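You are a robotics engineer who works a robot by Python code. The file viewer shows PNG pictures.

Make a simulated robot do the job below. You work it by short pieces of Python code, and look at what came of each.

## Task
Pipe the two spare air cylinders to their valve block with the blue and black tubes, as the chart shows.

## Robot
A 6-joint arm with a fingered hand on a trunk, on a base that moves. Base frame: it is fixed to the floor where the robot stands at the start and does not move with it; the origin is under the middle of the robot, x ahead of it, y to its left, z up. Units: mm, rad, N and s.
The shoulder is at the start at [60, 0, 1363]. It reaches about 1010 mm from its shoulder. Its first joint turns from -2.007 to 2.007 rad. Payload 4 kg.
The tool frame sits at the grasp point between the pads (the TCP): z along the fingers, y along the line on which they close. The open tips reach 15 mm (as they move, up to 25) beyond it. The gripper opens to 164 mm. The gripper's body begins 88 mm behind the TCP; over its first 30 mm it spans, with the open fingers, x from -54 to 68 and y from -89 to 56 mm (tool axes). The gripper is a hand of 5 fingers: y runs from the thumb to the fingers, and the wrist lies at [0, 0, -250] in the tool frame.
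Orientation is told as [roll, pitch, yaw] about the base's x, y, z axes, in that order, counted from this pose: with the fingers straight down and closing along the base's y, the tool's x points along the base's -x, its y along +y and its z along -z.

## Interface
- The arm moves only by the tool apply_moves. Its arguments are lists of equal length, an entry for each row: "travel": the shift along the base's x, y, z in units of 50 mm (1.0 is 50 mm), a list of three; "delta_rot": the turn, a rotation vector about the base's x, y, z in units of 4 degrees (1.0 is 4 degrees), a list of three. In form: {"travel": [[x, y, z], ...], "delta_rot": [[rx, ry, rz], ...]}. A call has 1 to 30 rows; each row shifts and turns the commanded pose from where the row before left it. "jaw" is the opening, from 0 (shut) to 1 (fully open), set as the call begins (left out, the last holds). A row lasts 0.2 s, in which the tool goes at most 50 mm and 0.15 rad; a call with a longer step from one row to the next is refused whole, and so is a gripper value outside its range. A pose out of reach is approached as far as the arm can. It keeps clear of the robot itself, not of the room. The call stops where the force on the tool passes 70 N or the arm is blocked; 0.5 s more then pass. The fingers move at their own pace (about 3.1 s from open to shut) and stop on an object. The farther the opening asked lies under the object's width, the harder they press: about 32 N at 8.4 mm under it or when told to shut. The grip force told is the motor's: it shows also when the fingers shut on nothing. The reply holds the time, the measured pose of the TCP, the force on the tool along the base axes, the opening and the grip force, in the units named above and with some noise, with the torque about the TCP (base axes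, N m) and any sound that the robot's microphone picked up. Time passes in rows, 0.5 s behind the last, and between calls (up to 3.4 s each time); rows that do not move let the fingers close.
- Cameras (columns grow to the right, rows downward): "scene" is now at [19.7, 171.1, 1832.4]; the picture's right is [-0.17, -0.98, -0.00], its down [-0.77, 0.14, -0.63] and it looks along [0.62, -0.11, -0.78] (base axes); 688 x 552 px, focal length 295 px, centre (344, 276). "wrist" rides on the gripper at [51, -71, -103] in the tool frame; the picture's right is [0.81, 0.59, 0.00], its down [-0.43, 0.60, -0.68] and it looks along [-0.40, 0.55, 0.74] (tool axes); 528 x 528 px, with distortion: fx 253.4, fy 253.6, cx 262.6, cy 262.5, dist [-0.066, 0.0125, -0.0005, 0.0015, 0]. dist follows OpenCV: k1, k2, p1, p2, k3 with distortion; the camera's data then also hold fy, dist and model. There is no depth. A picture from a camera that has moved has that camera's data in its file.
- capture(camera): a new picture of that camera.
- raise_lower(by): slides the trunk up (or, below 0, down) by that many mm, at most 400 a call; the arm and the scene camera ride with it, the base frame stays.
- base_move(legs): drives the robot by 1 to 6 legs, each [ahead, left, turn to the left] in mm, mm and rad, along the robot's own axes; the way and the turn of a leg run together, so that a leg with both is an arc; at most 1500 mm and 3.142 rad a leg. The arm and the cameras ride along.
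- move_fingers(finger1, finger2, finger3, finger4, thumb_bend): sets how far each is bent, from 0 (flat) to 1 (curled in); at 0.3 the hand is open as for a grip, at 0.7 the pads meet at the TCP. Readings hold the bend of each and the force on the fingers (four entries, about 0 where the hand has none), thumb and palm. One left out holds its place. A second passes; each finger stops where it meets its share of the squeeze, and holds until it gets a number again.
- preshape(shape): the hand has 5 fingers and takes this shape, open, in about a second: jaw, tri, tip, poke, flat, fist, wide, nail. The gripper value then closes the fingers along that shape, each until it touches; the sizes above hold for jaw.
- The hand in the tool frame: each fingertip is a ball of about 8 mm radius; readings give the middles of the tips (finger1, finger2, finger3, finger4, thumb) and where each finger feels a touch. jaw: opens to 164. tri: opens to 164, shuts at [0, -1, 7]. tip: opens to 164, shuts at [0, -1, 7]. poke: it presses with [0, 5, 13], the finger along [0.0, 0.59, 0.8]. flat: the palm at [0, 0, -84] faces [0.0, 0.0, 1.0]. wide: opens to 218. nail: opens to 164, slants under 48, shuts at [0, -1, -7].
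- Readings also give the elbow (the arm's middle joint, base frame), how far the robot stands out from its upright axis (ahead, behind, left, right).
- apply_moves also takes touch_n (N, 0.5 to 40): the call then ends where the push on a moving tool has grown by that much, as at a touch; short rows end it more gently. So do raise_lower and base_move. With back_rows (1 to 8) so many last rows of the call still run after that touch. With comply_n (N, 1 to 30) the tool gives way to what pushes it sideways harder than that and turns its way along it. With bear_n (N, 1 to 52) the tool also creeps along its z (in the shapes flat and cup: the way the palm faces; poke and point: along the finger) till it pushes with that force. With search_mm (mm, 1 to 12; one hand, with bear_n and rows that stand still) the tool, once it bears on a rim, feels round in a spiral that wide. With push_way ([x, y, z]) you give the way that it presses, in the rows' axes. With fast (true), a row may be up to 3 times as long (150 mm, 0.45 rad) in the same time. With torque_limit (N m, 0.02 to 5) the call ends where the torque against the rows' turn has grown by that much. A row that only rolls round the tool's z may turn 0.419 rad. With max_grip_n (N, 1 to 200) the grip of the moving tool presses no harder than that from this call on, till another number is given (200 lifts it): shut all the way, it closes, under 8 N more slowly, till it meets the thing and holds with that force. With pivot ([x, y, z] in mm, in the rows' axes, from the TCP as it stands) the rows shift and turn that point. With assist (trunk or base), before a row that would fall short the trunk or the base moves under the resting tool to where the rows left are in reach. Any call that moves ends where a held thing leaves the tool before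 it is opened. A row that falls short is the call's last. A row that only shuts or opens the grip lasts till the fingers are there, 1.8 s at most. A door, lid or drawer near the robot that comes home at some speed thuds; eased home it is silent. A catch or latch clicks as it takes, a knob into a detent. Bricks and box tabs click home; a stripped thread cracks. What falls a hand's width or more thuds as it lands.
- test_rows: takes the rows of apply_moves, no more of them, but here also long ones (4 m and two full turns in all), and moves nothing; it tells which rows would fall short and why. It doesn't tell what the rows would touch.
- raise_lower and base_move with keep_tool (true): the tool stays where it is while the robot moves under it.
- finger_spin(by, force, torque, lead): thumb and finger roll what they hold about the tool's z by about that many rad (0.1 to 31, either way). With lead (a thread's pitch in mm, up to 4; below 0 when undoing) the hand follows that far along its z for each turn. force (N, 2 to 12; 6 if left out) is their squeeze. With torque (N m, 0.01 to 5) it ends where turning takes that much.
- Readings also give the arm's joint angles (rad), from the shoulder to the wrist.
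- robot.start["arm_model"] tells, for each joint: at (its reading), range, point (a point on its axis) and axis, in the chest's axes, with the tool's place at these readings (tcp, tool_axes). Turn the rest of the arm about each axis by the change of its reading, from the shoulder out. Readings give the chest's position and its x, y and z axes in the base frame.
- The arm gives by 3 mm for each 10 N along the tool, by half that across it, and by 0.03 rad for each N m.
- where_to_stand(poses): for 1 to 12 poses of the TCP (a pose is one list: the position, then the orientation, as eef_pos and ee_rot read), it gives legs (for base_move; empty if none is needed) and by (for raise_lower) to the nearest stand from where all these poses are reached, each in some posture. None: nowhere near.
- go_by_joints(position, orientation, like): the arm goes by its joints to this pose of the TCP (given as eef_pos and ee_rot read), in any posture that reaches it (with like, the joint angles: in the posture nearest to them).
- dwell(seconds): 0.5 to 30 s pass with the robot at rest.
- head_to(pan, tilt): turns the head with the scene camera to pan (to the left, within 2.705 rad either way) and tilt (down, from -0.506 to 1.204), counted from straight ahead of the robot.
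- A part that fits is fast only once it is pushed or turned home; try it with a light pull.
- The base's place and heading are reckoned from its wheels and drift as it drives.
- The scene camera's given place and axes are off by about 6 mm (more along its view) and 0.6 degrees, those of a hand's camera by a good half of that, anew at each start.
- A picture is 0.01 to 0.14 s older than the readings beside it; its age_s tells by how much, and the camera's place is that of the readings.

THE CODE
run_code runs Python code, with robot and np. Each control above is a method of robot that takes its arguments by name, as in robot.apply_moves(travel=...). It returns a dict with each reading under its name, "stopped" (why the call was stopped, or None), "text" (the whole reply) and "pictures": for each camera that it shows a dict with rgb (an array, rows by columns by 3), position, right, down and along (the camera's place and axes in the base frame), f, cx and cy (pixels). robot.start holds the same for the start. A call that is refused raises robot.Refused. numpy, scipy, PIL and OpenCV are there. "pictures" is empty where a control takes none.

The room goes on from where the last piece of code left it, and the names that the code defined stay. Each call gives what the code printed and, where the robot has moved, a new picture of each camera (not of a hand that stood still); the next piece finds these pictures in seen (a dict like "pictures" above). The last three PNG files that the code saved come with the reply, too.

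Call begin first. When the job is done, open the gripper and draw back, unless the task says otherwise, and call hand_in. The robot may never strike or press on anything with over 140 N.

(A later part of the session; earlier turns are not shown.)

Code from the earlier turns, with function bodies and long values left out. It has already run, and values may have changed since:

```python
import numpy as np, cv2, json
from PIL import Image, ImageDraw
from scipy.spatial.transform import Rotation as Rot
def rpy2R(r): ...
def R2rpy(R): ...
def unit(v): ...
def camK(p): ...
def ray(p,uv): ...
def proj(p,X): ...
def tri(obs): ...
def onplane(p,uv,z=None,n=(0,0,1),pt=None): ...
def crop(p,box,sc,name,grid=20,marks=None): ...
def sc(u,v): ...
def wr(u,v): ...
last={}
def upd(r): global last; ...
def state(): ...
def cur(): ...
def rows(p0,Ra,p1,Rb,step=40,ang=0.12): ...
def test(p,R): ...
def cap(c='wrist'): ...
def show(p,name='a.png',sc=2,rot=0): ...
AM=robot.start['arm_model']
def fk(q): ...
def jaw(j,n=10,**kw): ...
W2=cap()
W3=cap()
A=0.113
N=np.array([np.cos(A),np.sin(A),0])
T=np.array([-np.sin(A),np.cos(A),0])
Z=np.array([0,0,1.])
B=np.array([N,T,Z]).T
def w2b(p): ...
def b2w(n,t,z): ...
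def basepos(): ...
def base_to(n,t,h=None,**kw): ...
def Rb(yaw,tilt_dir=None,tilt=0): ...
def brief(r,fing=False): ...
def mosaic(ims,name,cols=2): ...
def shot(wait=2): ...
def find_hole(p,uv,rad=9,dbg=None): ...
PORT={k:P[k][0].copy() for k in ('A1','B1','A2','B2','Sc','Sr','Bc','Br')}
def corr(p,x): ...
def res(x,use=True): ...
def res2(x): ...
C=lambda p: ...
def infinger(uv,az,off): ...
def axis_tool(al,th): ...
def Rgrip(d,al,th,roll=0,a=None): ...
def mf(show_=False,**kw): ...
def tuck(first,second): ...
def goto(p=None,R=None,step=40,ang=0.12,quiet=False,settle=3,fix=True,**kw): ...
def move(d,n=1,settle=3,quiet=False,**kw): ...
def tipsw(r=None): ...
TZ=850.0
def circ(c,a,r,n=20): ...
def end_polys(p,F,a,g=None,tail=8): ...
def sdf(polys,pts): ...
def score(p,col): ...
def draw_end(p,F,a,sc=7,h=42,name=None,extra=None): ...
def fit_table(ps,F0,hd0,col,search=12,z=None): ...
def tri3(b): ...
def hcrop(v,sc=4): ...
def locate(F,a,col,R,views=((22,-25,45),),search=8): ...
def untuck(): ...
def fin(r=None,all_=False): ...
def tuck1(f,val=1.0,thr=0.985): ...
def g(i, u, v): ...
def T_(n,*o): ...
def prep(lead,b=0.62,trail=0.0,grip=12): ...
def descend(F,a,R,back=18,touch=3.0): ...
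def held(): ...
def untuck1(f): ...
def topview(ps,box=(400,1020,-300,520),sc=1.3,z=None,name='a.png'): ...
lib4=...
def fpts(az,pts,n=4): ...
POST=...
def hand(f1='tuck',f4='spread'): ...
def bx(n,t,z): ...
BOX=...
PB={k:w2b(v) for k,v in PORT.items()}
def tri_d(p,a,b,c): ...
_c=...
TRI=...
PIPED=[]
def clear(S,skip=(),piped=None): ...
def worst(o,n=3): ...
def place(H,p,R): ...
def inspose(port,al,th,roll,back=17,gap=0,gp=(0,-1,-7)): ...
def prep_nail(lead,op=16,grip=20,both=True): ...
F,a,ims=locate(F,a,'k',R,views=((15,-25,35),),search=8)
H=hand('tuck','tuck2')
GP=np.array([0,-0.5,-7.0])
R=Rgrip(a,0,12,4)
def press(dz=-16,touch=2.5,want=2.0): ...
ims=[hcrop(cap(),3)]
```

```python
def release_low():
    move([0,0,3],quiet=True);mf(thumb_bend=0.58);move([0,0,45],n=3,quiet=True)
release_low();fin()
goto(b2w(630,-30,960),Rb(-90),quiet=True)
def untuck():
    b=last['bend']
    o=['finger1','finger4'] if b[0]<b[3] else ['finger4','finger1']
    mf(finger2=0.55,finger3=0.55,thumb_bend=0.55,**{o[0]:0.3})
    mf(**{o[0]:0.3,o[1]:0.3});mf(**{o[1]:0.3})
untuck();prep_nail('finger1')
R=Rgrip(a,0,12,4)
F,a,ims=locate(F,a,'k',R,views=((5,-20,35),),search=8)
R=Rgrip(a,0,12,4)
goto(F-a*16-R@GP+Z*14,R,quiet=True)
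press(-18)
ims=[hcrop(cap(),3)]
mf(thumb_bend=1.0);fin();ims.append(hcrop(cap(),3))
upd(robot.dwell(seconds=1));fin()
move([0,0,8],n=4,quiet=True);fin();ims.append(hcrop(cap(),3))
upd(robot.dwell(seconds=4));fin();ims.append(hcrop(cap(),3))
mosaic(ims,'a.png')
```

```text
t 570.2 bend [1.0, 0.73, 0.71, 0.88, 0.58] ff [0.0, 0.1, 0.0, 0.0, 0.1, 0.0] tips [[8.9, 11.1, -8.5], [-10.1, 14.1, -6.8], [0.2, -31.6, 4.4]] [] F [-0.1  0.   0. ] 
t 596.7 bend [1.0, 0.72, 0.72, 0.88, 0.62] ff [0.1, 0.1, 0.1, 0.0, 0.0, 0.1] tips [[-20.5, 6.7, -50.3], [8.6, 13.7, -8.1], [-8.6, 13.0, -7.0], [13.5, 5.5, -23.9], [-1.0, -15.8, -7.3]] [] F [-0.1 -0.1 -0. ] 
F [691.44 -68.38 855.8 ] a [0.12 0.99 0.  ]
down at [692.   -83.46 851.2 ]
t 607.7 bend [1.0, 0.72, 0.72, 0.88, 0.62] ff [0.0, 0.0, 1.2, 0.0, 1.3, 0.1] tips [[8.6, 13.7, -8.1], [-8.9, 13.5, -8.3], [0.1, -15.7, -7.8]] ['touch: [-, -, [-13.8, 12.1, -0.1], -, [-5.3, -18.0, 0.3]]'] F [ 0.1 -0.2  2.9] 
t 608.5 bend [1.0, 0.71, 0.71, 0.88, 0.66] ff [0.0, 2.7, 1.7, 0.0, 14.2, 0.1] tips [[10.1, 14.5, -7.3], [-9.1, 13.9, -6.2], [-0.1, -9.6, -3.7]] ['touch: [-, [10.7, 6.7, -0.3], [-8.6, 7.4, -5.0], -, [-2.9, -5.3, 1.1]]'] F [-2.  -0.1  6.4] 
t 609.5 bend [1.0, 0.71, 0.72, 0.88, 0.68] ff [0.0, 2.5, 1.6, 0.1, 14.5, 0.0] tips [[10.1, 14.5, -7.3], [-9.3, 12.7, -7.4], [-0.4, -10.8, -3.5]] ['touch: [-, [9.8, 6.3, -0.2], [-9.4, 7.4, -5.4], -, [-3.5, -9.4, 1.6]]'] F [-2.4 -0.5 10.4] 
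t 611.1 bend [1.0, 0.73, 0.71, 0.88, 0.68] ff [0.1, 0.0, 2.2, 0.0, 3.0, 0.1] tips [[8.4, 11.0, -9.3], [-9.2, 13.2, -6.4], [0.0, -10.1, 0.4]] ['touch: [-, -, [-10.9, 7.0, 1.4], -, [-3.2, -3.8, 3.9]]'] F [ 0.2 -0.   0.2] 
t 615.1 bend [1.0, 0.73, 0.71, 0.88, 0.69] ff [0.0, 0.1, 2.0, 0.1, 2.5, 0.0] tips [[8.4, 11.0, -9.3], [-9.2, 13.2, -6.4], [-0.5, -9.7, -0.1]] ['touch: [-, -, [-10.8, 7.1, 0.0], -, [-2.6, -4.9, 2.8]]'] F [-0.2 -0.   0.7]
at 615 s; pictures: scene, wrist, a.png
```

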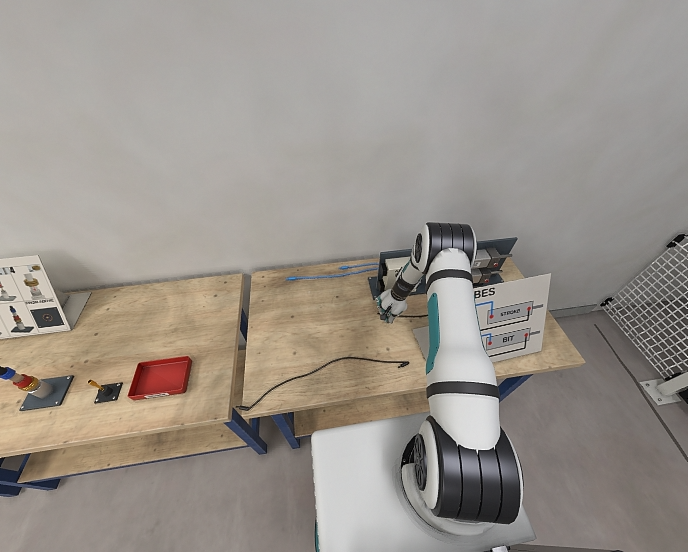

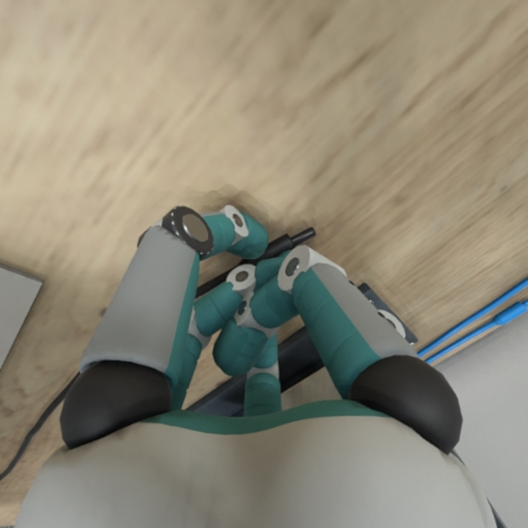

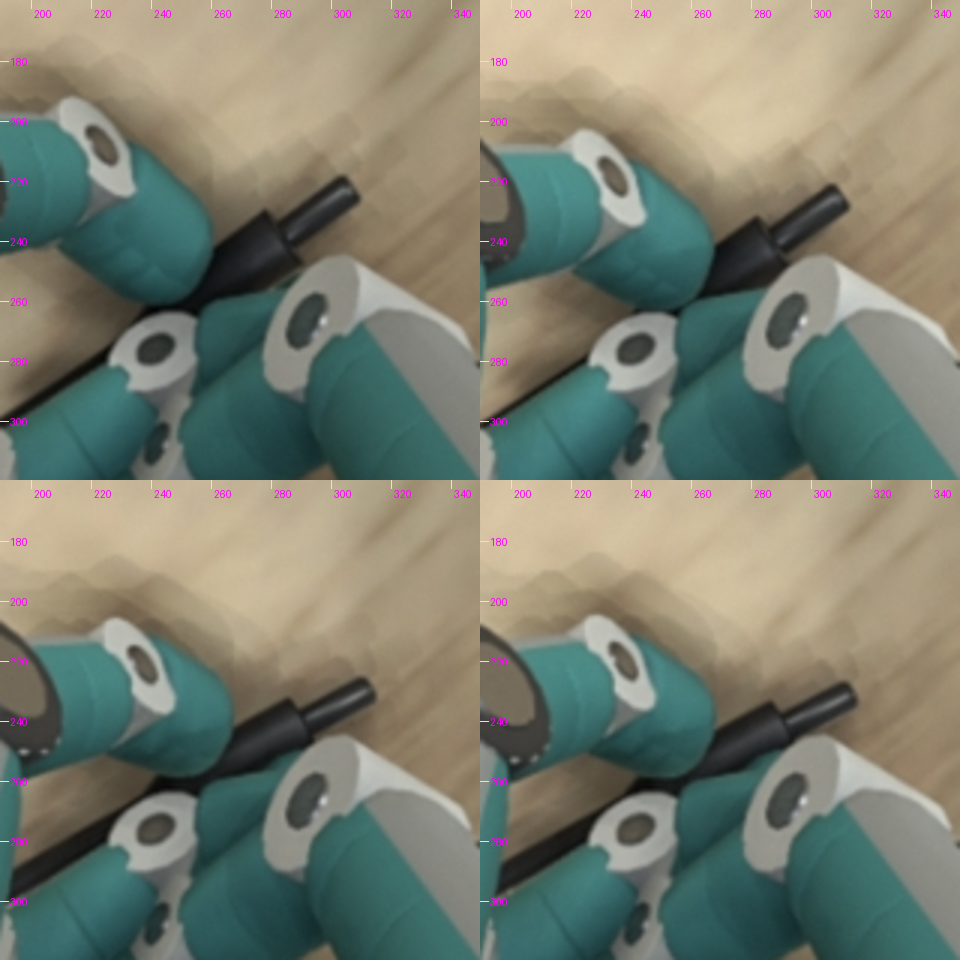

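```python
ims=[hcrop(cap(),3)]
mf(finger2=0.72);fin();ims.append(hcrop(cap(),3))
upd(robot.dwell(seconds=1.5));fin();ims.append(hcrop(cap(),3))
mf(thumb_bend=0.75);fin();upd(robot.dwell(seconds=1.5));fin();ims.append(hcrop(cap(),3))
mosaic(ims,'a.png')
```

```text
t 616.3 bend [1.0, 0.77, 0.72, 0.88, 0.7] ff [0.0, 9.0, 0.7, 0.1, 3.2, 0.0] tips [[1.9, 2.1, -8.8], [-9.6, 12.0, -6.3], [0.1, -10.2, 0.2]] ['touch: [-, [-1.9, 0.5, -4.4], [-10.3, 4.9, 0.2], -, [1.1, -3.8, 0.3]]'] F [ 0.2 -0.1  2. ] 
t 618.4 bend [1.0, 0.78, 0.72, 0.89, 0.7] ff [0.0, 15.0, 0.0, 0.1, 0.0, 0.0] tips [[-3.5, -3.2, -6.5], [-10.4, 11.1, -7.9], [0.3, -13.5, 3.1]] ['touch: [-, [-4.3, -0.2, -0.9], -, -, -]'] F [-0.6  2.2  9.9] 
t 619.7 bend [1.0, 0.75, 0.71, 0.89, 0.7] ff [0.1, 0.0, 4.1, 0.0, 21.1, 0.1] tips [[-2.3, 3.2, -1.2], [-10.6, 12.2, -5.6], [-0.2, -7.2, 3.6]] ['touch: [-, -, [-7.3, 10.5, -0.7], -, [-3.4, -4.0, 8.8]]'] F [-3.5  0.7 13.2] 
t 621.3 bend [1.0, 0.74, 0.71, 0.89, 0.71] ff [0.0, 0.0, 5.4, 0.0, 0.0, 0.0] tips [[-2.4, 3.3, 1.0], [-11.3, 12.5, -5.5], [-0.1, -7.4, 4.8]] ['touch: [-, -, [-6.6, 11.5, -0.2], -, -]'] F [-4.5 -0.1 13.2]
at 621 s; pictures: scene, wrist, a.png
```

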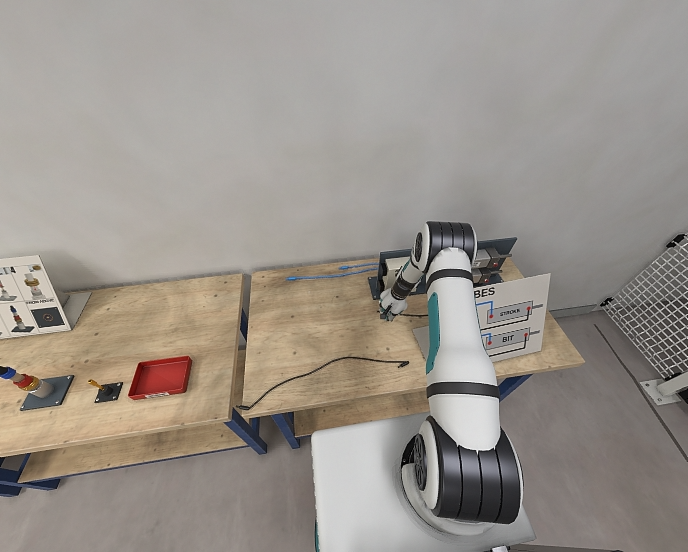

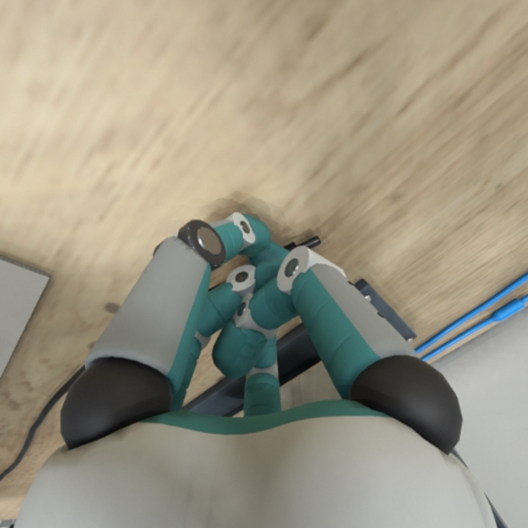

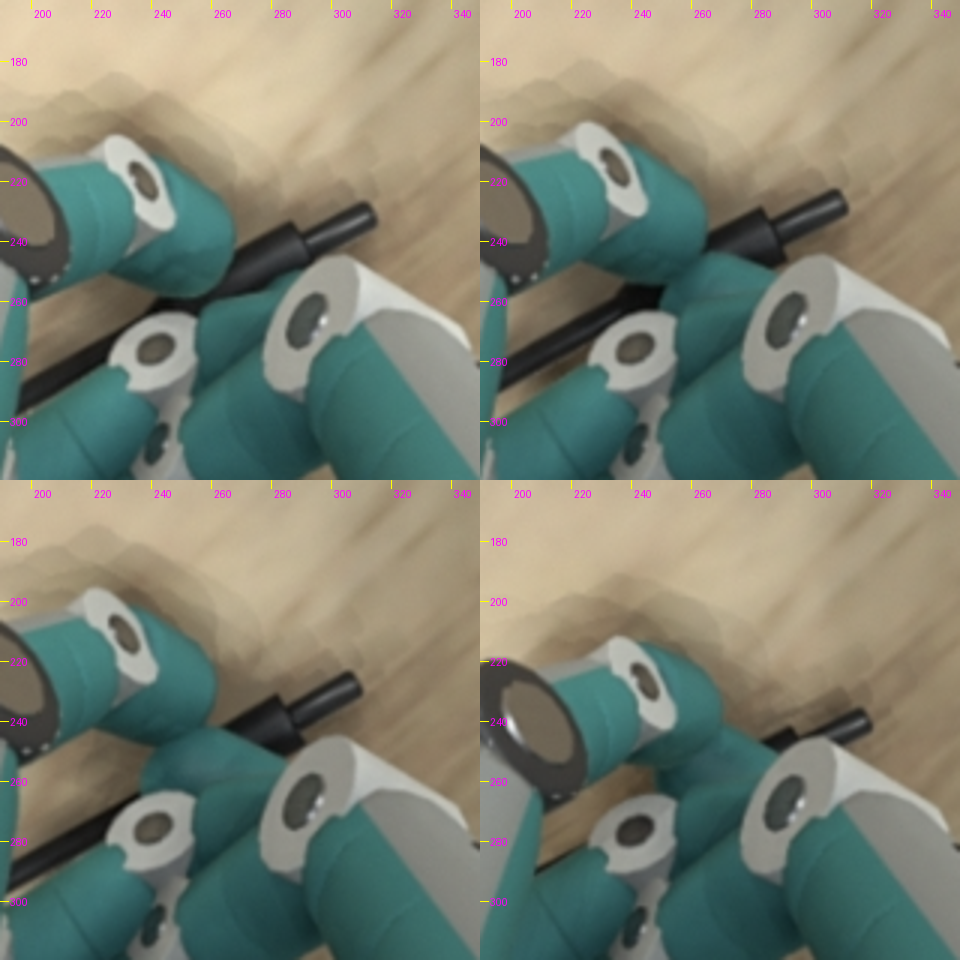

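```python
move([0,0,12],n=3,quiet=True);fin()
mf(finger2=0.6,finger3=0.6,thumb_bend=0.58);move([0,0,40],n=3,quiet=True);fin()
goto(b2w(560,-20,1000),Rb(-90),quiet=True)
untuck()
upd(robot.preshape(shape='nail'));jaw(18/164,14,max_grip_n=5)
goto(b2w(580,-30,1000),Rb(-60),quiet=True)
v=C(shot(1));topview([v],(380,800,-220,250),2.4)
```

```text
t 622.7 bend [1.0, 0.74, 0.71, 0.89, 0.72] ff [0.0, 0.0, 0.1, 0.1, 0.1, 0.0] tips [[-2.1, 3.5, 0.8], [-11.3, 12.5, -5.5], [0.5, -6.4, 5.1]] [] F [-0.3  0.1  0.1] 
t 625.6 bend [1.0, 0.6, 0.6, 0.89, 0.57] ff [0.1, 0.0, 0.0, 0.0, 0.0, 0.1] tips [[16.6, 22.6, 6.4], [-16.8, 22.9, 7.2], [0.1, -35.0, 6.9]] [] F [ 0.3  0.2 -0.1]
at 642 s; pictures: scene, wrist, a.png
```

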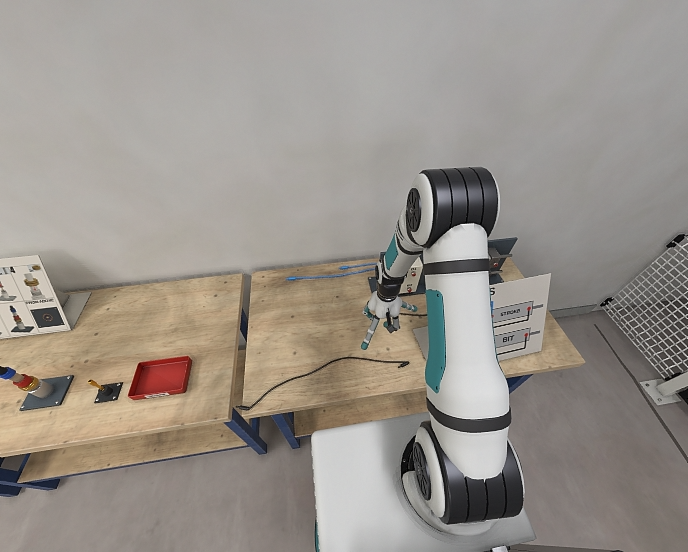

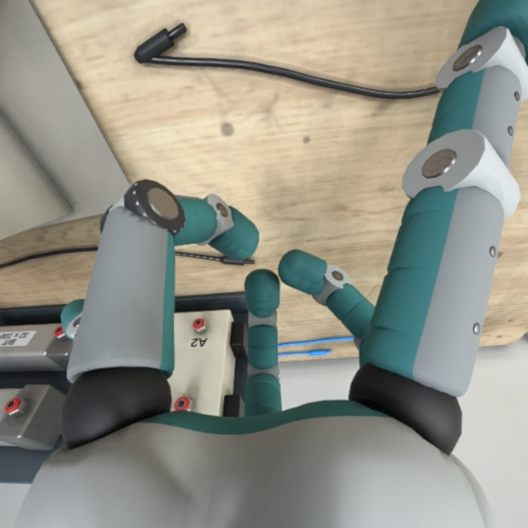

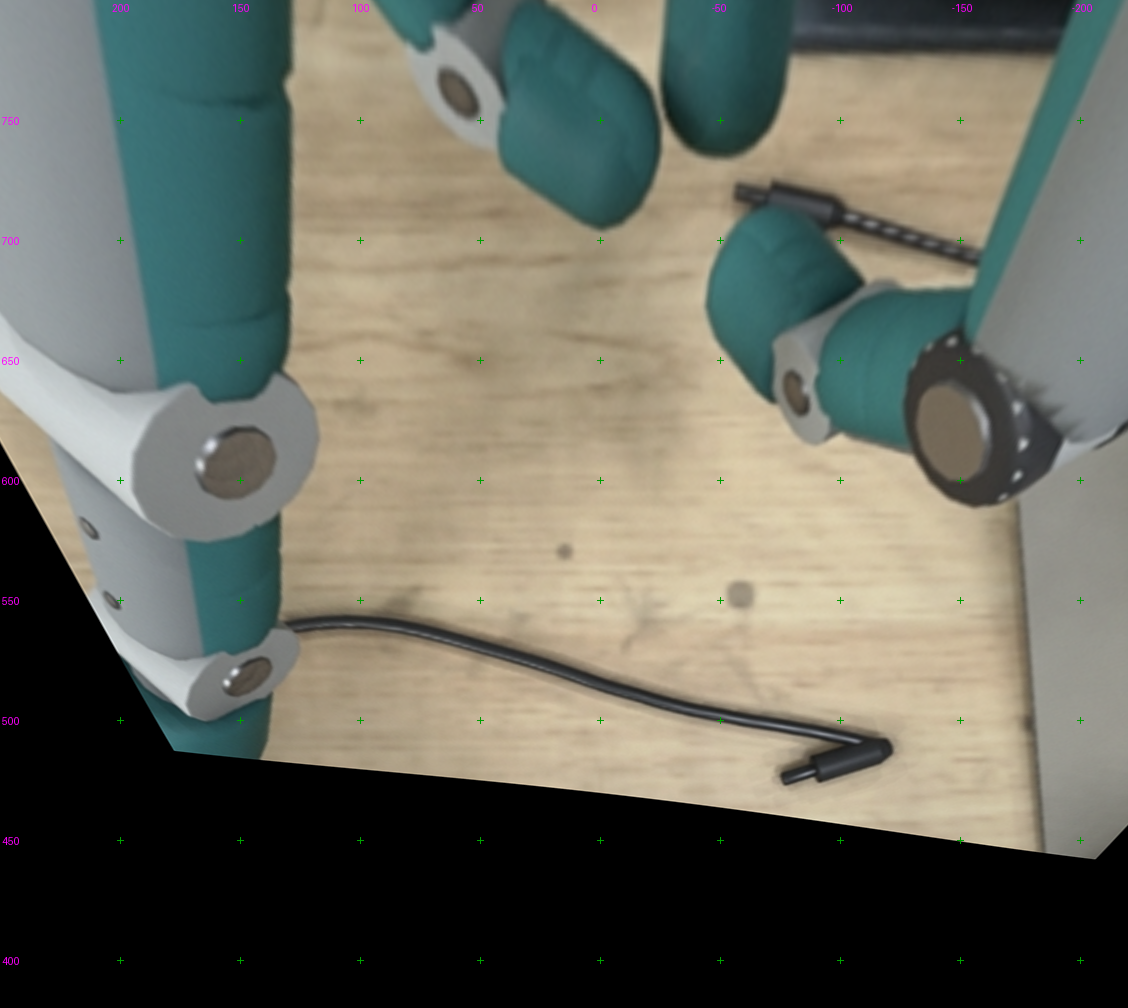

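```python
lib5=r'''
POST.update(jaw=[(44,-88,12.5),(39,-41,10.5),(23,-11,9.5),(13,7,9)],tjaw=[(44,-88,13),(50,-43,12),(28,-14,10),(12,7,9)],
 jawo=[(44,-88,12.5),(44,-41,10.5),(34,-11,9.5),(25,7,9)],tjawo=[(44,-88,13),(55,-43,12),(38,-14,10),(25,7,9)])
def hand(f1='tuck',f4='spread',tri='jaw'):
    S=[fpts(54,POST[tri]),fpts(126,POST[tri]),fpts(270,POST['t'+tri]),fpts(-18,POST[f1]),fpts(198,POST[f4])]
    for az in (54,126,198,270,342): S.append(fpts(az,[(42,-95,14),(34,-125,18),(16,-155,20)]))
    S.append(np.array([[0,0,-112,42],[0,0,-140,42],[0,0,-165,34],[0,0,-190,38],[0,0,-215,42],[0,0,-250,52],[52,-72,-106,19]]))
    S.append(np.linspace([52,-72,-112,11],[22,-30,-165,11],5))
    return np.vstack(S)
RNG=np.array(AM['range']);QA=np.array(AM['at'])
_sh=np.array(AM['point'][1]);_el=np.array(AM['point'][3]);_wr=np.array(AM['point'][5])
_u=unit((_wr-_sh)*[1,1,0]);_2=lambda v:np.array([v@_u,v[2]])
L1=np.linalg.norm(_el-_sh);L2=np.linalg.norm(_wr-_el)
_a1=np.arctan2(*_2(_el-_sh));_a2=np.arctan2(*_2(_wr-_el))-_a1;_az0=np.arctan2(_u[1],_u[0])
def ik(p,R,base,flip=None):
    """base: (n,t,heading_rel,zshoulder) in bench coords -> list of joint vectors"""
    Rc=Rot.from_euler('z',A+base[2]).as_matrix();c=b2w(base[0],base[1],base[3])
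    pc=Rc.T@(p-c);Rt=Rc.T@R;w=pc-250*Rt[:,2]-_sh;rr=np.hypot(w[0],w[1]);D=np.hypot(rr,w[2])
    ce=(D*D-L1*L1-L2*L2)/(2*L1*L2)
    if abs(ce)>1: return []
    e=np.arccos(ce);a1=np.arctan2(rr,w[2])-np.arctan2(L2*np.sin(e),L1+L2*np.cos(e))
    q=np.array([QA[0]-(np.arctan2(w[1],w[0])-_az0),QA[1]+a1-_a1,0,QA[3]+e-_a2,0,0,0])
    _,R00,_=fk(q);M=R00.T@Rt
    # with q5=q6=q7=0 the tool z is the forearm axis
    q1=q.copy();q1[5]=0.3;ax=Rot.from_matrix(R00.T@fk(q1)[1]).as_rotvec()/0.3
    E=np.array([np.cross(ax,[0,0,1]),ax,[0,0,1]]).T
    import warnings
    with warnings.catch_warnings():
        warnings.simplefilter('ignore');a,b,c_=Rot.from_matrix(E.T@M@E).as_euler('ZYZ')
    out=[];wrap=lambda x:(x+np.pi)%(2*np.pi)-np.pi
    for s in ([a,b,c_],[wrap(a+np.pi),-b,wrap(c_+np.pi)]):
        qq=q.copy();qq[4:]=s;out.append(qq)
    return out
def qmargin(q):
    i=[0,1,3,4,5,6];return min((q[i]-RNG[i,0]).min(),(RNG[i,1]-q[i]).min())
def armS(q,base):
    Rc=Rot.from_euler('z',base[2]).as_matrix();c=np.array([base[0],base[1],base[3]]);_,_,pts=fk(q);pts=[c+Rc@x for x in pts]
    return np.vstack([np.linspace(np.r_[pts[5],50],np.r_[pts[4],62],8),np.linspace(np.r_[pts[4],62],np.r_[pts[3],80],3),np.linspace(np.r_[pts[3],80],np.r_[pts[1],75],5)])
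def curbase():
    c=w2b(last['chest position']);return (c[0],c[1],last['robot x, y, heading'][2]-A,c[2])
'''
open('lib5.py','w').write(lib5);exec(lib5)
print(ik(*cur(),curbase()),last['joint angles'])
def inspose(port,al,th,roll,back=16,gap=0,gp=(0,0,5)):
    R=Rgrip(N,al,th,roll);return b2w(*PB[port])-N*(back+gap)-R@np.array(gp),R
def scan(port,piped,ths=(15,22,28)):
    for th in ths:
        best=[]
        for al,H,Ho in ((0,hand('tuck','half'),hand('tuck','half','jawo')),(180,hand('half','tuck'),hand('half','tuck','jawo'))):
            res_=[]
            for roll in range(-90,91,10):
                o=clear(np.vstack([place(H,*inspose(port,al,th,roll)),place(H,*inspose(port,al,th,roll,gap=22))]),skip=(port,),piped=piped)
                res_.append((round(float(min(o.values())),1),roll,worst(o,1)[0][0]))
            best.append([x[1] for x in res_ if x[0]>6]);best.append(max(res_))
        print(port,piped,th,'+x',best[0],best[1],'-x',best[2],best[3])
scan('B2',[]);scan('B2',['A2']);scan('Bc',['B2']);scan('Bc',['B2','A2']);scan('A2',['B2']);scan('Br',[]);scan('B1',['A2','B2']);scan('Sc',['B1','A1']);scan('Sr',[]);scan('A1',['B1'])
```

```text
[array([ 0.07,  0.71,  0.  ,  2.  ,  0.  ,  0.42, -0.59]), array([ 0.07,  0.71,  0.  ,  2.  , -3.14, -0.42,  2.55])] [0.068, 0.712, 0.0, 2.007, 0.002, 0.421, -0.586]
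B2 [] 15 +x [-70, -60] (11.0, -60, 'block') -x [-70, -60] (9.8, -60, 'block')
B2 [] 22 +x [-70, 40, 50, 60] (13.7, 50, 'block') -x [-70] (13.2, -70, 'cb2')
B2 [] 28 +x [-90, -80, 20, 30, 40, 50, 60, 70, 80] (13.8, 50, 'block') -x [20, 30, 40, 70, 80, 90] (13.1, 30, 'A1')
B2 ['A2'] 15 +x [-70, -60] (11.0, -60, 'block') -x [-70, -60] (9.8, -60, 'block')
B2 ['A2'] 22 +x [-70] (13.5, -70, 'chart2') -x [-70] (13.2, -70, 'cb2')
B2 ['A2'] 28 +x [-90, -80] (10.9, -80, 'Sc') -x [20, 30] (9.2, 20, 'chart2')
Bc ['B2'] 15 +x [] (-0.7, -20, 'Sc') -x [30, 40, 50, 60] (12.7, 50, 'cylB')
Bc ['B2'] 22 +x [] (-3.0, 70, 'B2') -x [60] (13.0, 60, 'B2')
Bc ['B2'] 28 +x [] (-3.5, 70, 'B2') -x [60] (9.5, 60, 'chart2')
Bc ['B2', 'A2'] 15 +x [] (-0.7, -20, 'Sc') -x [30, 40, 50, 60] (12.7, 50, 'cylB')
Bc ['B2', 'A2'] 22 +x [] (-3.0, 70, 'B2') -x [60] (13.0, 60, 'B2')
Bc ['B2', 'A2'] 28 +x [] (-3.5, 70, 'B2') -x [60] (9.5, 60, 'chart2')
A2 ['B2'] 15 +x [40, 50, 60, 70, 80] (9.8, 70, 'block') -x [50, 60, 70, 80, 90] (11.5, 70, 'block')
A2 ['B2'] 22 +x [10, 20, 30, 40, 50, 60, 70, 80] (13.7, 70, 'block') -x [30, 40, 50, 60, 70, 80, 90] (13.7, 90, 'block')
A2 ['B2'] 28 +x [10, 20, 30, 40, 50, 60, 70, 80] (13.8, 70, 'block') -x [10, 20, 30, 40, 50, 60, 70, 80, 90] (13.8, 90, 'block')
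Br [] 15 +x [-90, -80, -70, -60, -50] (12.5, -60, 'cylB') -x [-70, -60, -50, -40, 70] (12.1, -50, 'cylB')
Br [] 22 +x [-90, -80, -70, -60, -50, -40] (13.7, -50, 'cylB') -x [-70, -60, -50, -40] (13.7, -40, 'cylB')
Br [] 28 +x [-90, -80, -70, -60, -50, -40] (13.8, -50, 'cylB') -x [-70, -60, -50, -40] (13.8, -50, 'cylB')
B1 ['A2', 'B2'] 15 +x [-80, -50, -40, -30, -20, -10, 0, 10, 20, 30, 40, 50] (11.8, 30, 'block') -x [-50, -40, -30, -20, -10, 0, 10, 20, 30] (11.8, -30, 'block')
B1 ['A2', 'B2'] 22 +x [-40, -30, -20, -10, 0, 10, 20, 30, 40, 50, 60] (13.7, 50, 'block') -x [-40, -30, -20, -10, 0, 10, 20, 30] (13.7, 20, 'block')
B1 ['A2', 'B2'] 28 +x [-40, -30, -20, -10, 0, 10, 20, 30, 40, 50, 60, 70, 80, 90] (13.8, 50, 'block') -x [-40, -30, -20, -10, 0, 10, 20, 30, 40, 70, 80, 90] (11.2, -20, 'chart2')
Sc ['B1', 'A1'] 15 +x [-50, -40, -30, -20, -10, 0, 10, 20, 30] (12.1, 30, 'cylS') -x [-50, -40, -30, -20, -10, 0, 10, 20, 30, 40, 50, 60] (12.7, 50, 'cylS')
Sc ['B1', 'A1'] 22 +x [-40, -30, -20, -10, 0, 10, 20, 30, 40] (13.7, 30, 'cylS') -x [-40, -30, -20, -10, 30, 40, 50, 60] (11.5, 50, 'chart2')
Sc ['B1', 'A1'] 28 +x [-20, -10, 0, 10, 20, 30, 40] (13.1, 30, 'chart2') -x [] (3.7, 80, 'B1')
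Sr [] 15 +x [-90, -80, -70, -60, -50, -40, -30, -20, -10, 0, 10, 20, 30] (12.6, -30, 'cylS') -x [-90, -80, -70, -60, -50, -40, -30, -20, -10, 20, 30, 40, 50, 60] (12.1, -20, 'cylS')
Sr [] 22 +x [-90, -80, -70, -60, -10, 0, 10, 20, 30, 40] (13.7, -60, 'cylS') -x [-90, -80, -70, -60, -50] (13.7, -60, 'cylS')
Sr [] 28 +x [-90, -80, -70] (13.8, -70, 'cylS') -x [-90, -80, -70, -60] (13.8, -70, 'cylS')
A1 ['B1'] 15 +x [-30, -20, -10, 0, 10, 20, 30, 40, 50, 60, 70, 80, 90] (11.8, 30, 'block') -x [-10, 0, 10, 20, 30, 40, 50, 60, 70, 80, 90] (11.5, 70, 'block')
A1 ['B1'] 22 +x [-30, -20, -10, 0, 10, 20, 30, 40, 50, 60, 70, 80, 90] (13.7, 90, 'block') -x [-10, 0, 10, 20, 30, 40, 50, 60, 70, 80, 90] (13.7, 90, 'block')
A1 ['B1'] 28 +x [-30, -20, -10, 0, 10, 20, 30, 40, 50, 60, 70, 80, 90] (13.8, 90, 'block') -x [-10, 0, 10, 20, 30, 40, 50, 60, 70, 80, 90] (13.8, 90, 'block')
at 642 s; pictures: none, as the robot has not moved
```

```python
c2,c3=C(W2),C(W3)
print('base screws',tri([(c2,wr(445,969)),(c3,wr(478,978))]),tri([(c2,wr(496,1026)),(c3,wr(530,1037))]))
upd(robot.preshape(shape='wide'));jaw(1.0,10)
goto(b2w(600,100,1100),Rb(-60),quiet=True)
goto(b2w(780,130,1060),Rb(-60,0,25),quiet=True)
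v=C(shot(1));topview([v],(700,1060,-120,420),2.2)
robot.head_to(pan=0.9,tilt=1.2);s1=cap('scene');robot.head_to(pan=2.6,tilt=0.9);s2=cap('scene');robot.head_to(pan=-2.2,tilt=0.9);s3=cap('scene');robot.head_to(pan=-1.2,tilt=0.9);s4=cap('scene');robot.head_to(pan=-0.1,tilt=0.9)
mosaic([Image.fromarray(x['rgb']) for x in (s1,s2,s3,s4)],'b.png')
```

```text
base screws (array([235.43,   1.46, 263.17]), [0.8, 0.8]) (array([ 200.35, -117.02,  219.72]), [0.5, 0.5])
at 662 s; pictures: scene, wrist, a.png, b.png
```

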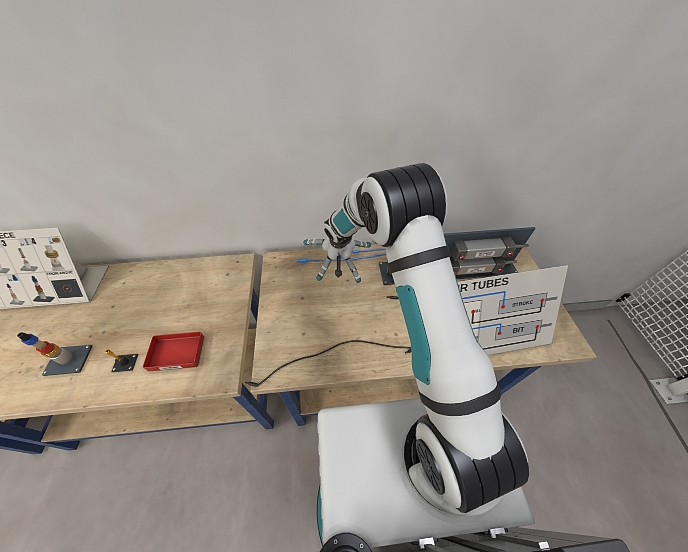

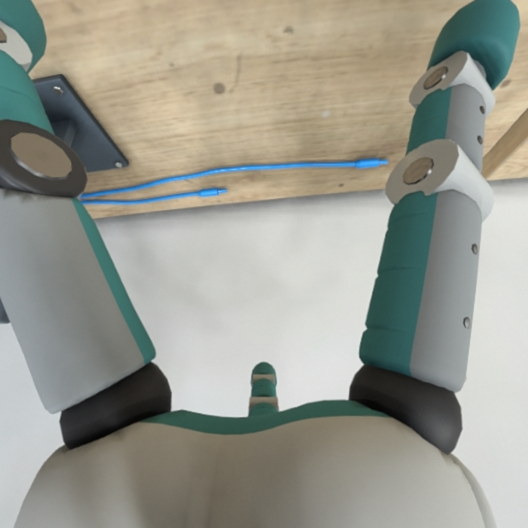

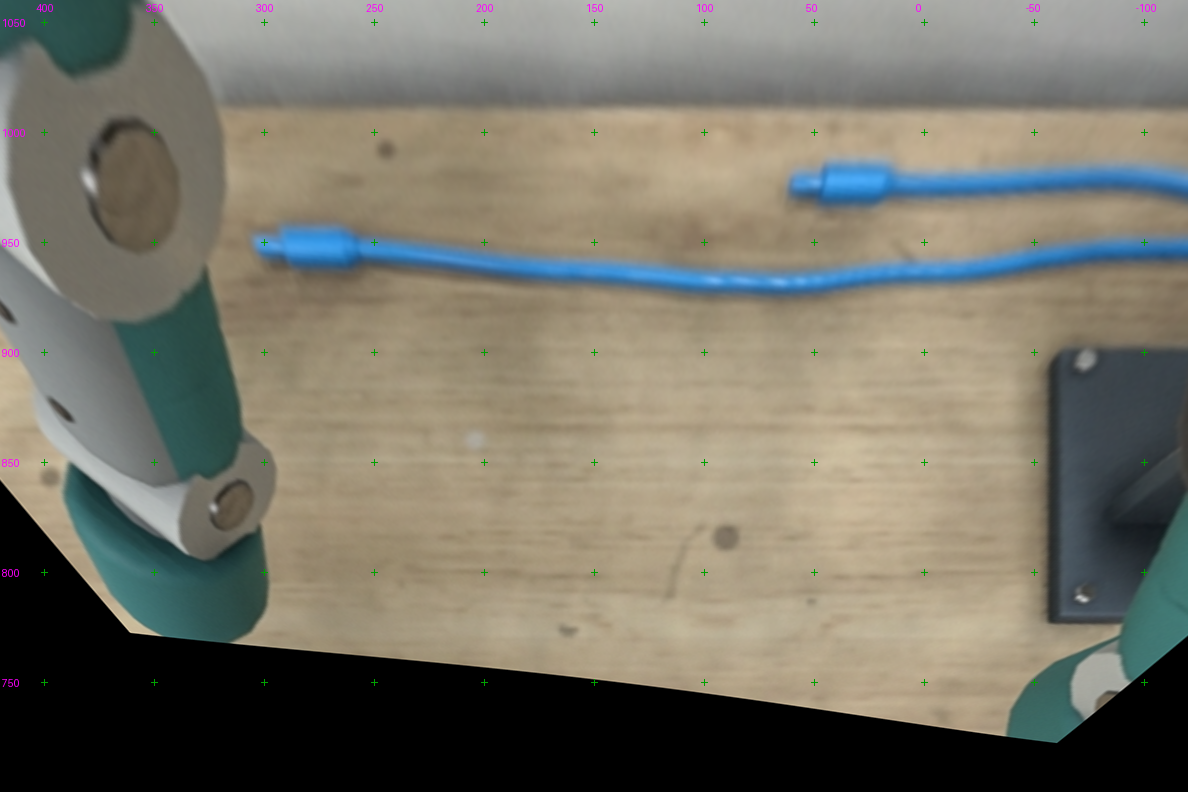

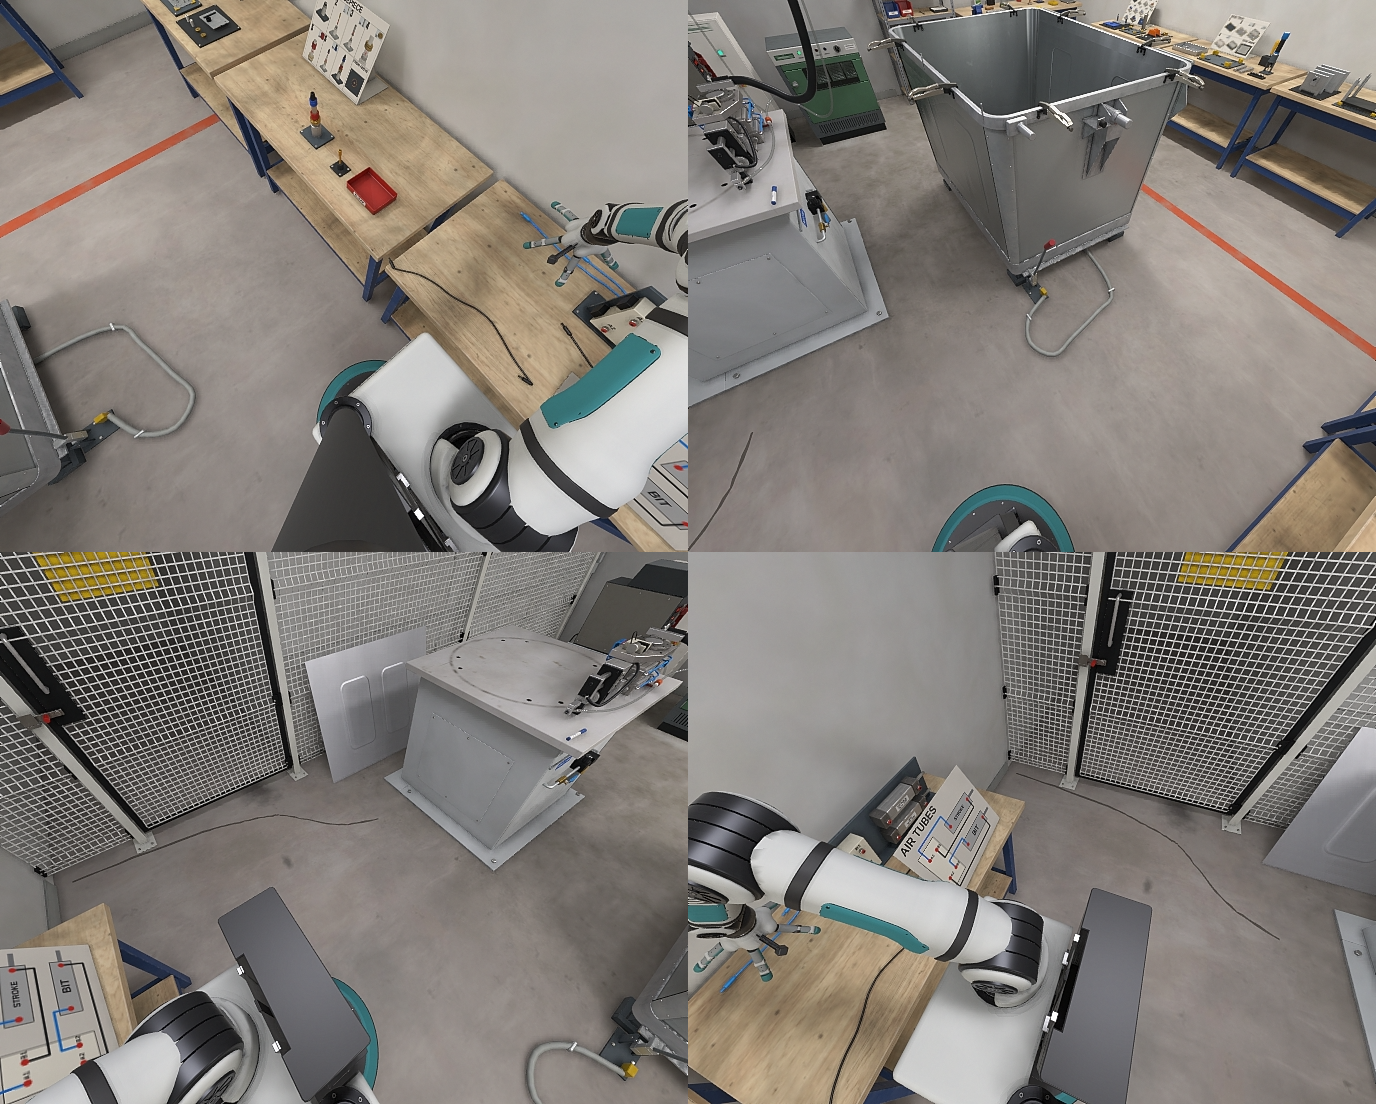

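```python
print('hose',[w2b(onplane(s2,uv,0))[:2] for uv in ((362,354),(425,297),(338,330))],'bin',w2b(onplane(s2,(330,290),0))[:2])
print('pedestal',[w2b(onplane(s3,uv,0))[:2] for uv in ((494,318),(385,225),(586,246))],'top corner',w2b(onplane(s3,(586,203),800))[:2])
print('fence',[w2b(onplane(s4,uv,0))[:2] for uv in ((382,232),(545,278))],'cable',[w2b(onplane(s4,uv,0))[:2] for uv in ((500,310),(590,386))])
print('shelf front',[w2b(onplane(s1,uv,296))[:2] for uv in ((392,318),(410,340))])
goto(b2w(700,100,1080),Rb(-90),quiet=True)
upd(robot.preshape(shape='tip'));jaw(30/164,14,max_grip_n=10)
base_to(60,200);base_to(115,200)
r=upd(robot.raise_lower(by=-130,keep_tool=True));brief(r);print(curbase())
R=Rgrip(T,0,0,10)
print(test(b2w(938,190,866),R)[:200])
```

```text
hose [array([-694.44,  739.8 ]), array([-828.  , 1391.83]), array([-927.1 ,  693.68])] bin [-1252.95   813.46]
pedestal [array([-1545.3 ,  -119.83]), array([-1560.95, -1322.88]), array([-2793.94,   -99.61])] top corner [-1927.68  -172.3 ]
fence [array([  415.62, -1839.28]), array([ -936.37, -1801.8 ])] cable [array([ -620.5 , -1361.15]), array([-1165.09,  -988.26])]
shelf front [array([449.39, 352.82]), array([445.42, 211.14])]
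base (array([ 56.58, 192.65]), 0.114) None tcp [ 699.28  295.53 1079.8 ]
base (array([115.78, 204.35]), 0.109) None tcp [ 759.72  300.45 1078.3 ]
pos(b) [ 760.1  301.2 1081.5] F(b) [-0.1  0.4  0. ] T [ 0.02 -0.02 -0.02] stop None q [-0.17  0.57  0.    1.55  0.    1.01  0.17]
(np.float64(117.98913655151465), np.float64(204.2985405132108), -0.0040000000000000036, np.float64(1233.6))
every row is in reach
fingertips at the last pose, as now bent (base frame): [[859.0, 402.0, 868.0], [927.0, 311.0, 862.0], [930.0, 283.0, 862.0], [884.0, 178.0, 869.0], [888.0, 292.0, 854.0]]
at 678 s; pictures: scene, wrist
```

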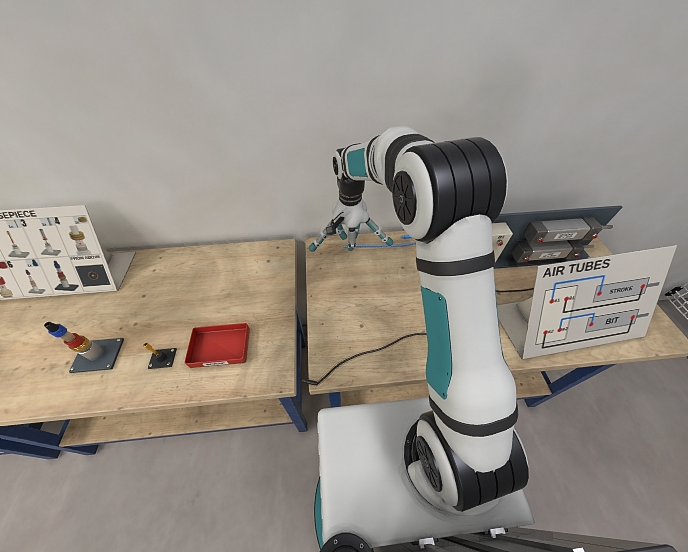

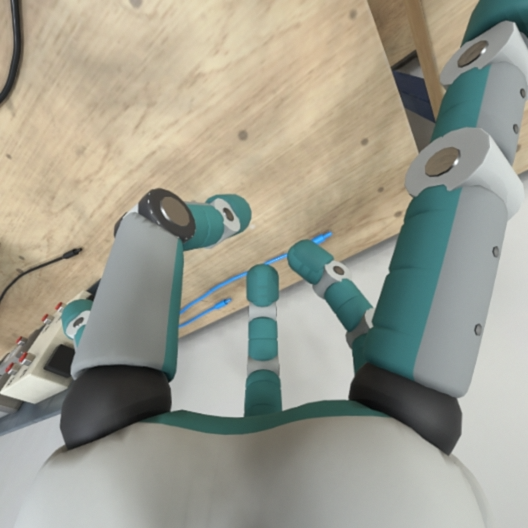

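```python
R=Rgrip(b2w(0.08,1,0),0,0,9)
goto(b2w(900,200,960),R,quiet=True,jaw=22/164)
goto(b2w(940,200,895),R)
v=C(shot(1));topview([v],(860,1040,100,340),5)
```

```text
pos(b) [939.4 200.  894.2] F(b) [-0.2  0.2  0.2] T [-0.01  0.01 -0.02] stop None q [ 0.    1.27  0.    0.8  -0.02  0.92  0.1 ]
at 683 s; pictures: scene, wrist, a.png
```

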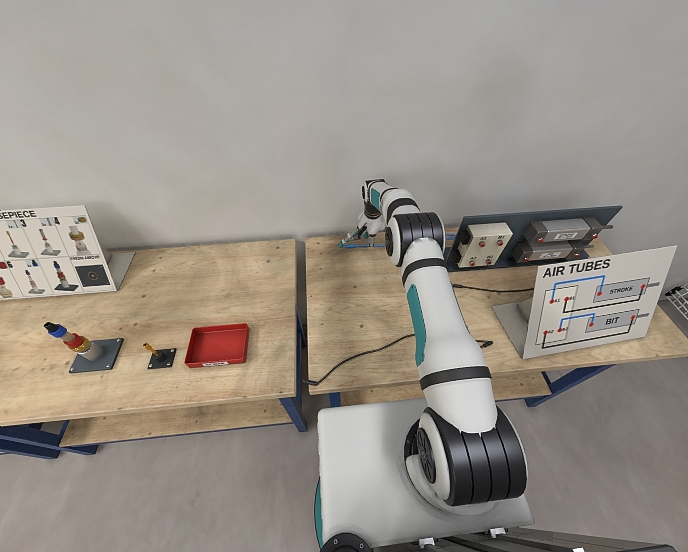

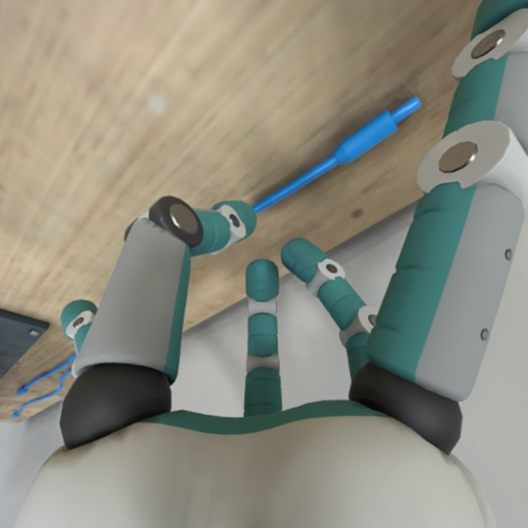

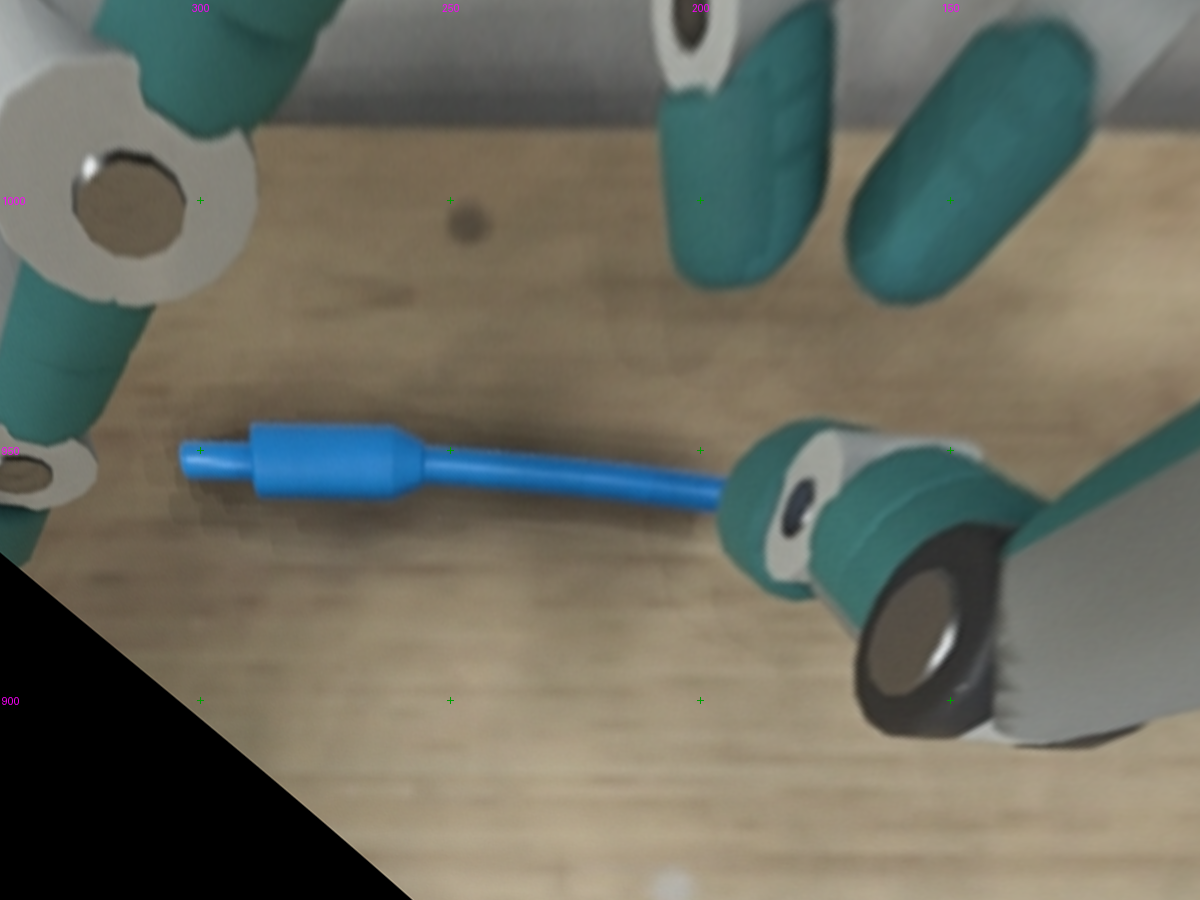

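```python
goto(b2w(940.5,205,878),R,quiet=True)
r=move([0,0,-16],n=16,settle=0,touch_n=2.5,quiet=True);print(w2b(r['eef_pos']));fin()
r=jaw(0,10,max_grip_n=10);fin();i1=hcrop(cap(),3)
move([0,0,25],n=4,quiet=True);fin();i2=hcrop(cap(),3)
mosaic([i1,i2],'a.png')
```

```text
[943.21 203.94 867.8 ]
t 688.0 bend [0.0, 0.64, 0.64, 0.0, 0.65] ff [0.0, 0.0, 0.0, 0.1, 1.0, 0.0] tips [[11.5, 16.0, 6.9], [-12.2, 16.1, 6.6], [0.1, -18.7, 6.4]] ['touch: [-, -, -, -, [-0.1, -19.6, 16.1]]'] F [-0.6 -0.   0.8] stopped in row 12: the force on the tool changed by as much as was asked; the commanded pose now lies on the row's line, as far along as the tool got
t 691.1 bend [0.27, 0.67, 0.68, 0.23, 0.7] ff [0.0, 0.0, 0.1, 0.0, 0.0, 0.0] tips [[4.9, 2.2, 9.6], [-5.2, 3.3, 10.4], [0.1, -3.8, 7.1]] [] F [0.7 0.4 2.7] 
t 693.0 bend [0.18, 0.68, 0.68, 0.18, 0.7] ff [0.0, 0.0, 0.0, 0.0, 0.1, 0.0] tips [[4.9, 2.2, 9.6], [-5.7, 1.9, 9.4], [-0.5, -4.6, 7.4]] [] F [ 0.1  0.2 -0. ]
at 694 s; pictures: scene, wrist, a.png
```

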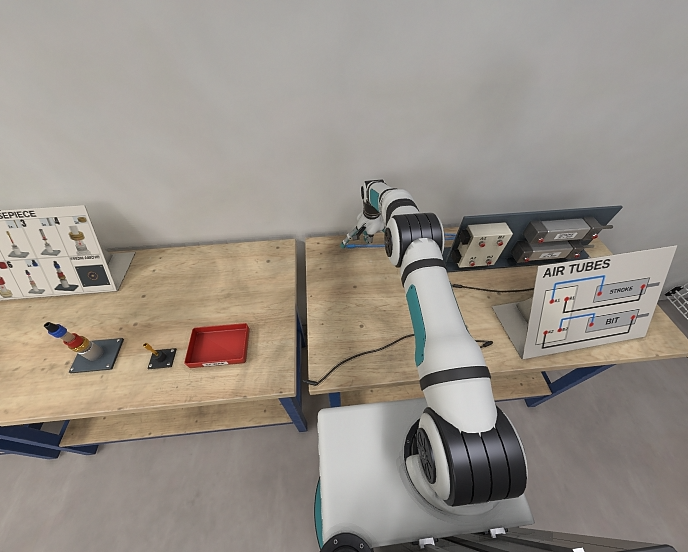

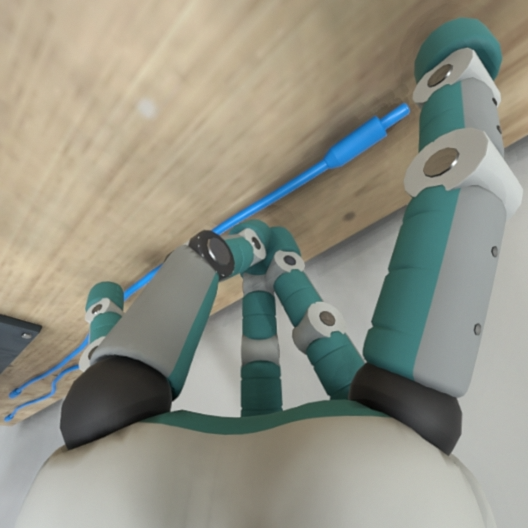

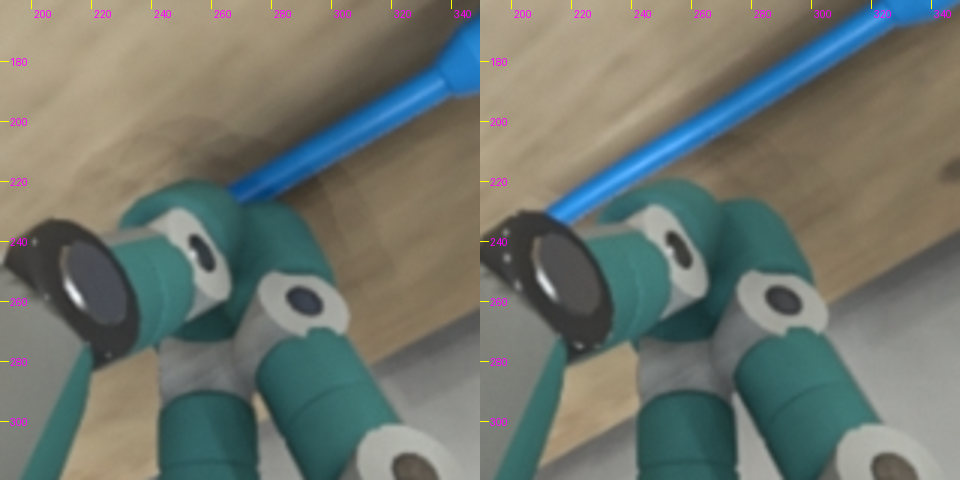

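```python
upd(robot.preshape(shape='nail'));jaw(16/164,14,max_grip_n=5)
R=Rgrip(b2w(0.08,1,0),0,0,6)
print(test(b2w(941,205,853),R)[:60])
goto(b2w(941,205,866),R)
r=move([0,0,-18],n=18,settle=0,touch_n=3,quiet=True);print(w2b(r['eef_pos']));fin()
r=jaw(0,10,max_grip_n=5);fin();i1=hcrop(cap(),3)
move([0,0,25],n=4,quiet=True);fin();i2=hcrop(cap(),3)
mosaic([i1,i2],'a.png')
```

```text
every row is in reach
fingertips at the last pose, as now be
pos(b) [942.  204.1 866.1] F(b) [-0.1  0.   0.1] T [0.   0.03 0.02] stop None q [-0.    1.41  0.    0.58 -0.01  1.04  0.09]
[940.88 203.81 852.1 ]
t 709.2 bend [0.0, 0.72, 0.72, 0.0, 0.6] ff [0.0, 0.0, 0.0, 0.0, 1.1, 0.0] tips [[8.5, 13.3, -7.0], [-10.1, 13.0, -7.4], [-0.1, -16.3, -8.2]] ['touch: [-, -, -, -, [-0.2, -15.4, 0.0]]'] F [ 0.1 -0.2  1.3] stopped in row 17: the force on the tool changed by as much as was asked; the commanded pose now lies on the row's line, as far along as the tool got
t 712.0 bend [0.15, 0.74, 0.74, 0.12, 0.65] ff [3.5, 0.0, 0.0, 2.7, 0.0, 0.0] tips [[5.3, 4.9, -4.2], [-4.7, 5.4, -4.2], [0.2, -9.9, -4.2]] ['touch: [[103.4, -34.0, 2.7], -, -, [-104.4, -33.8, 2.4], -]'] F [-0.  -0.2  5.3] 
t 713.6 bend [0.23, 0.74, 0.74, 0.16, 0.65] ff [0.1, 0.1, 0.0, 0.0, 0.0, 0.0] tips [[5.3, 4.9, -4.2], [-4.7, 5.4, -4.2], [0.2, -9.9, -4.2]] [] F [ 0.2 -0.2 -0. ]
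at 714 s; pictures: scene, wrist, a.png
```

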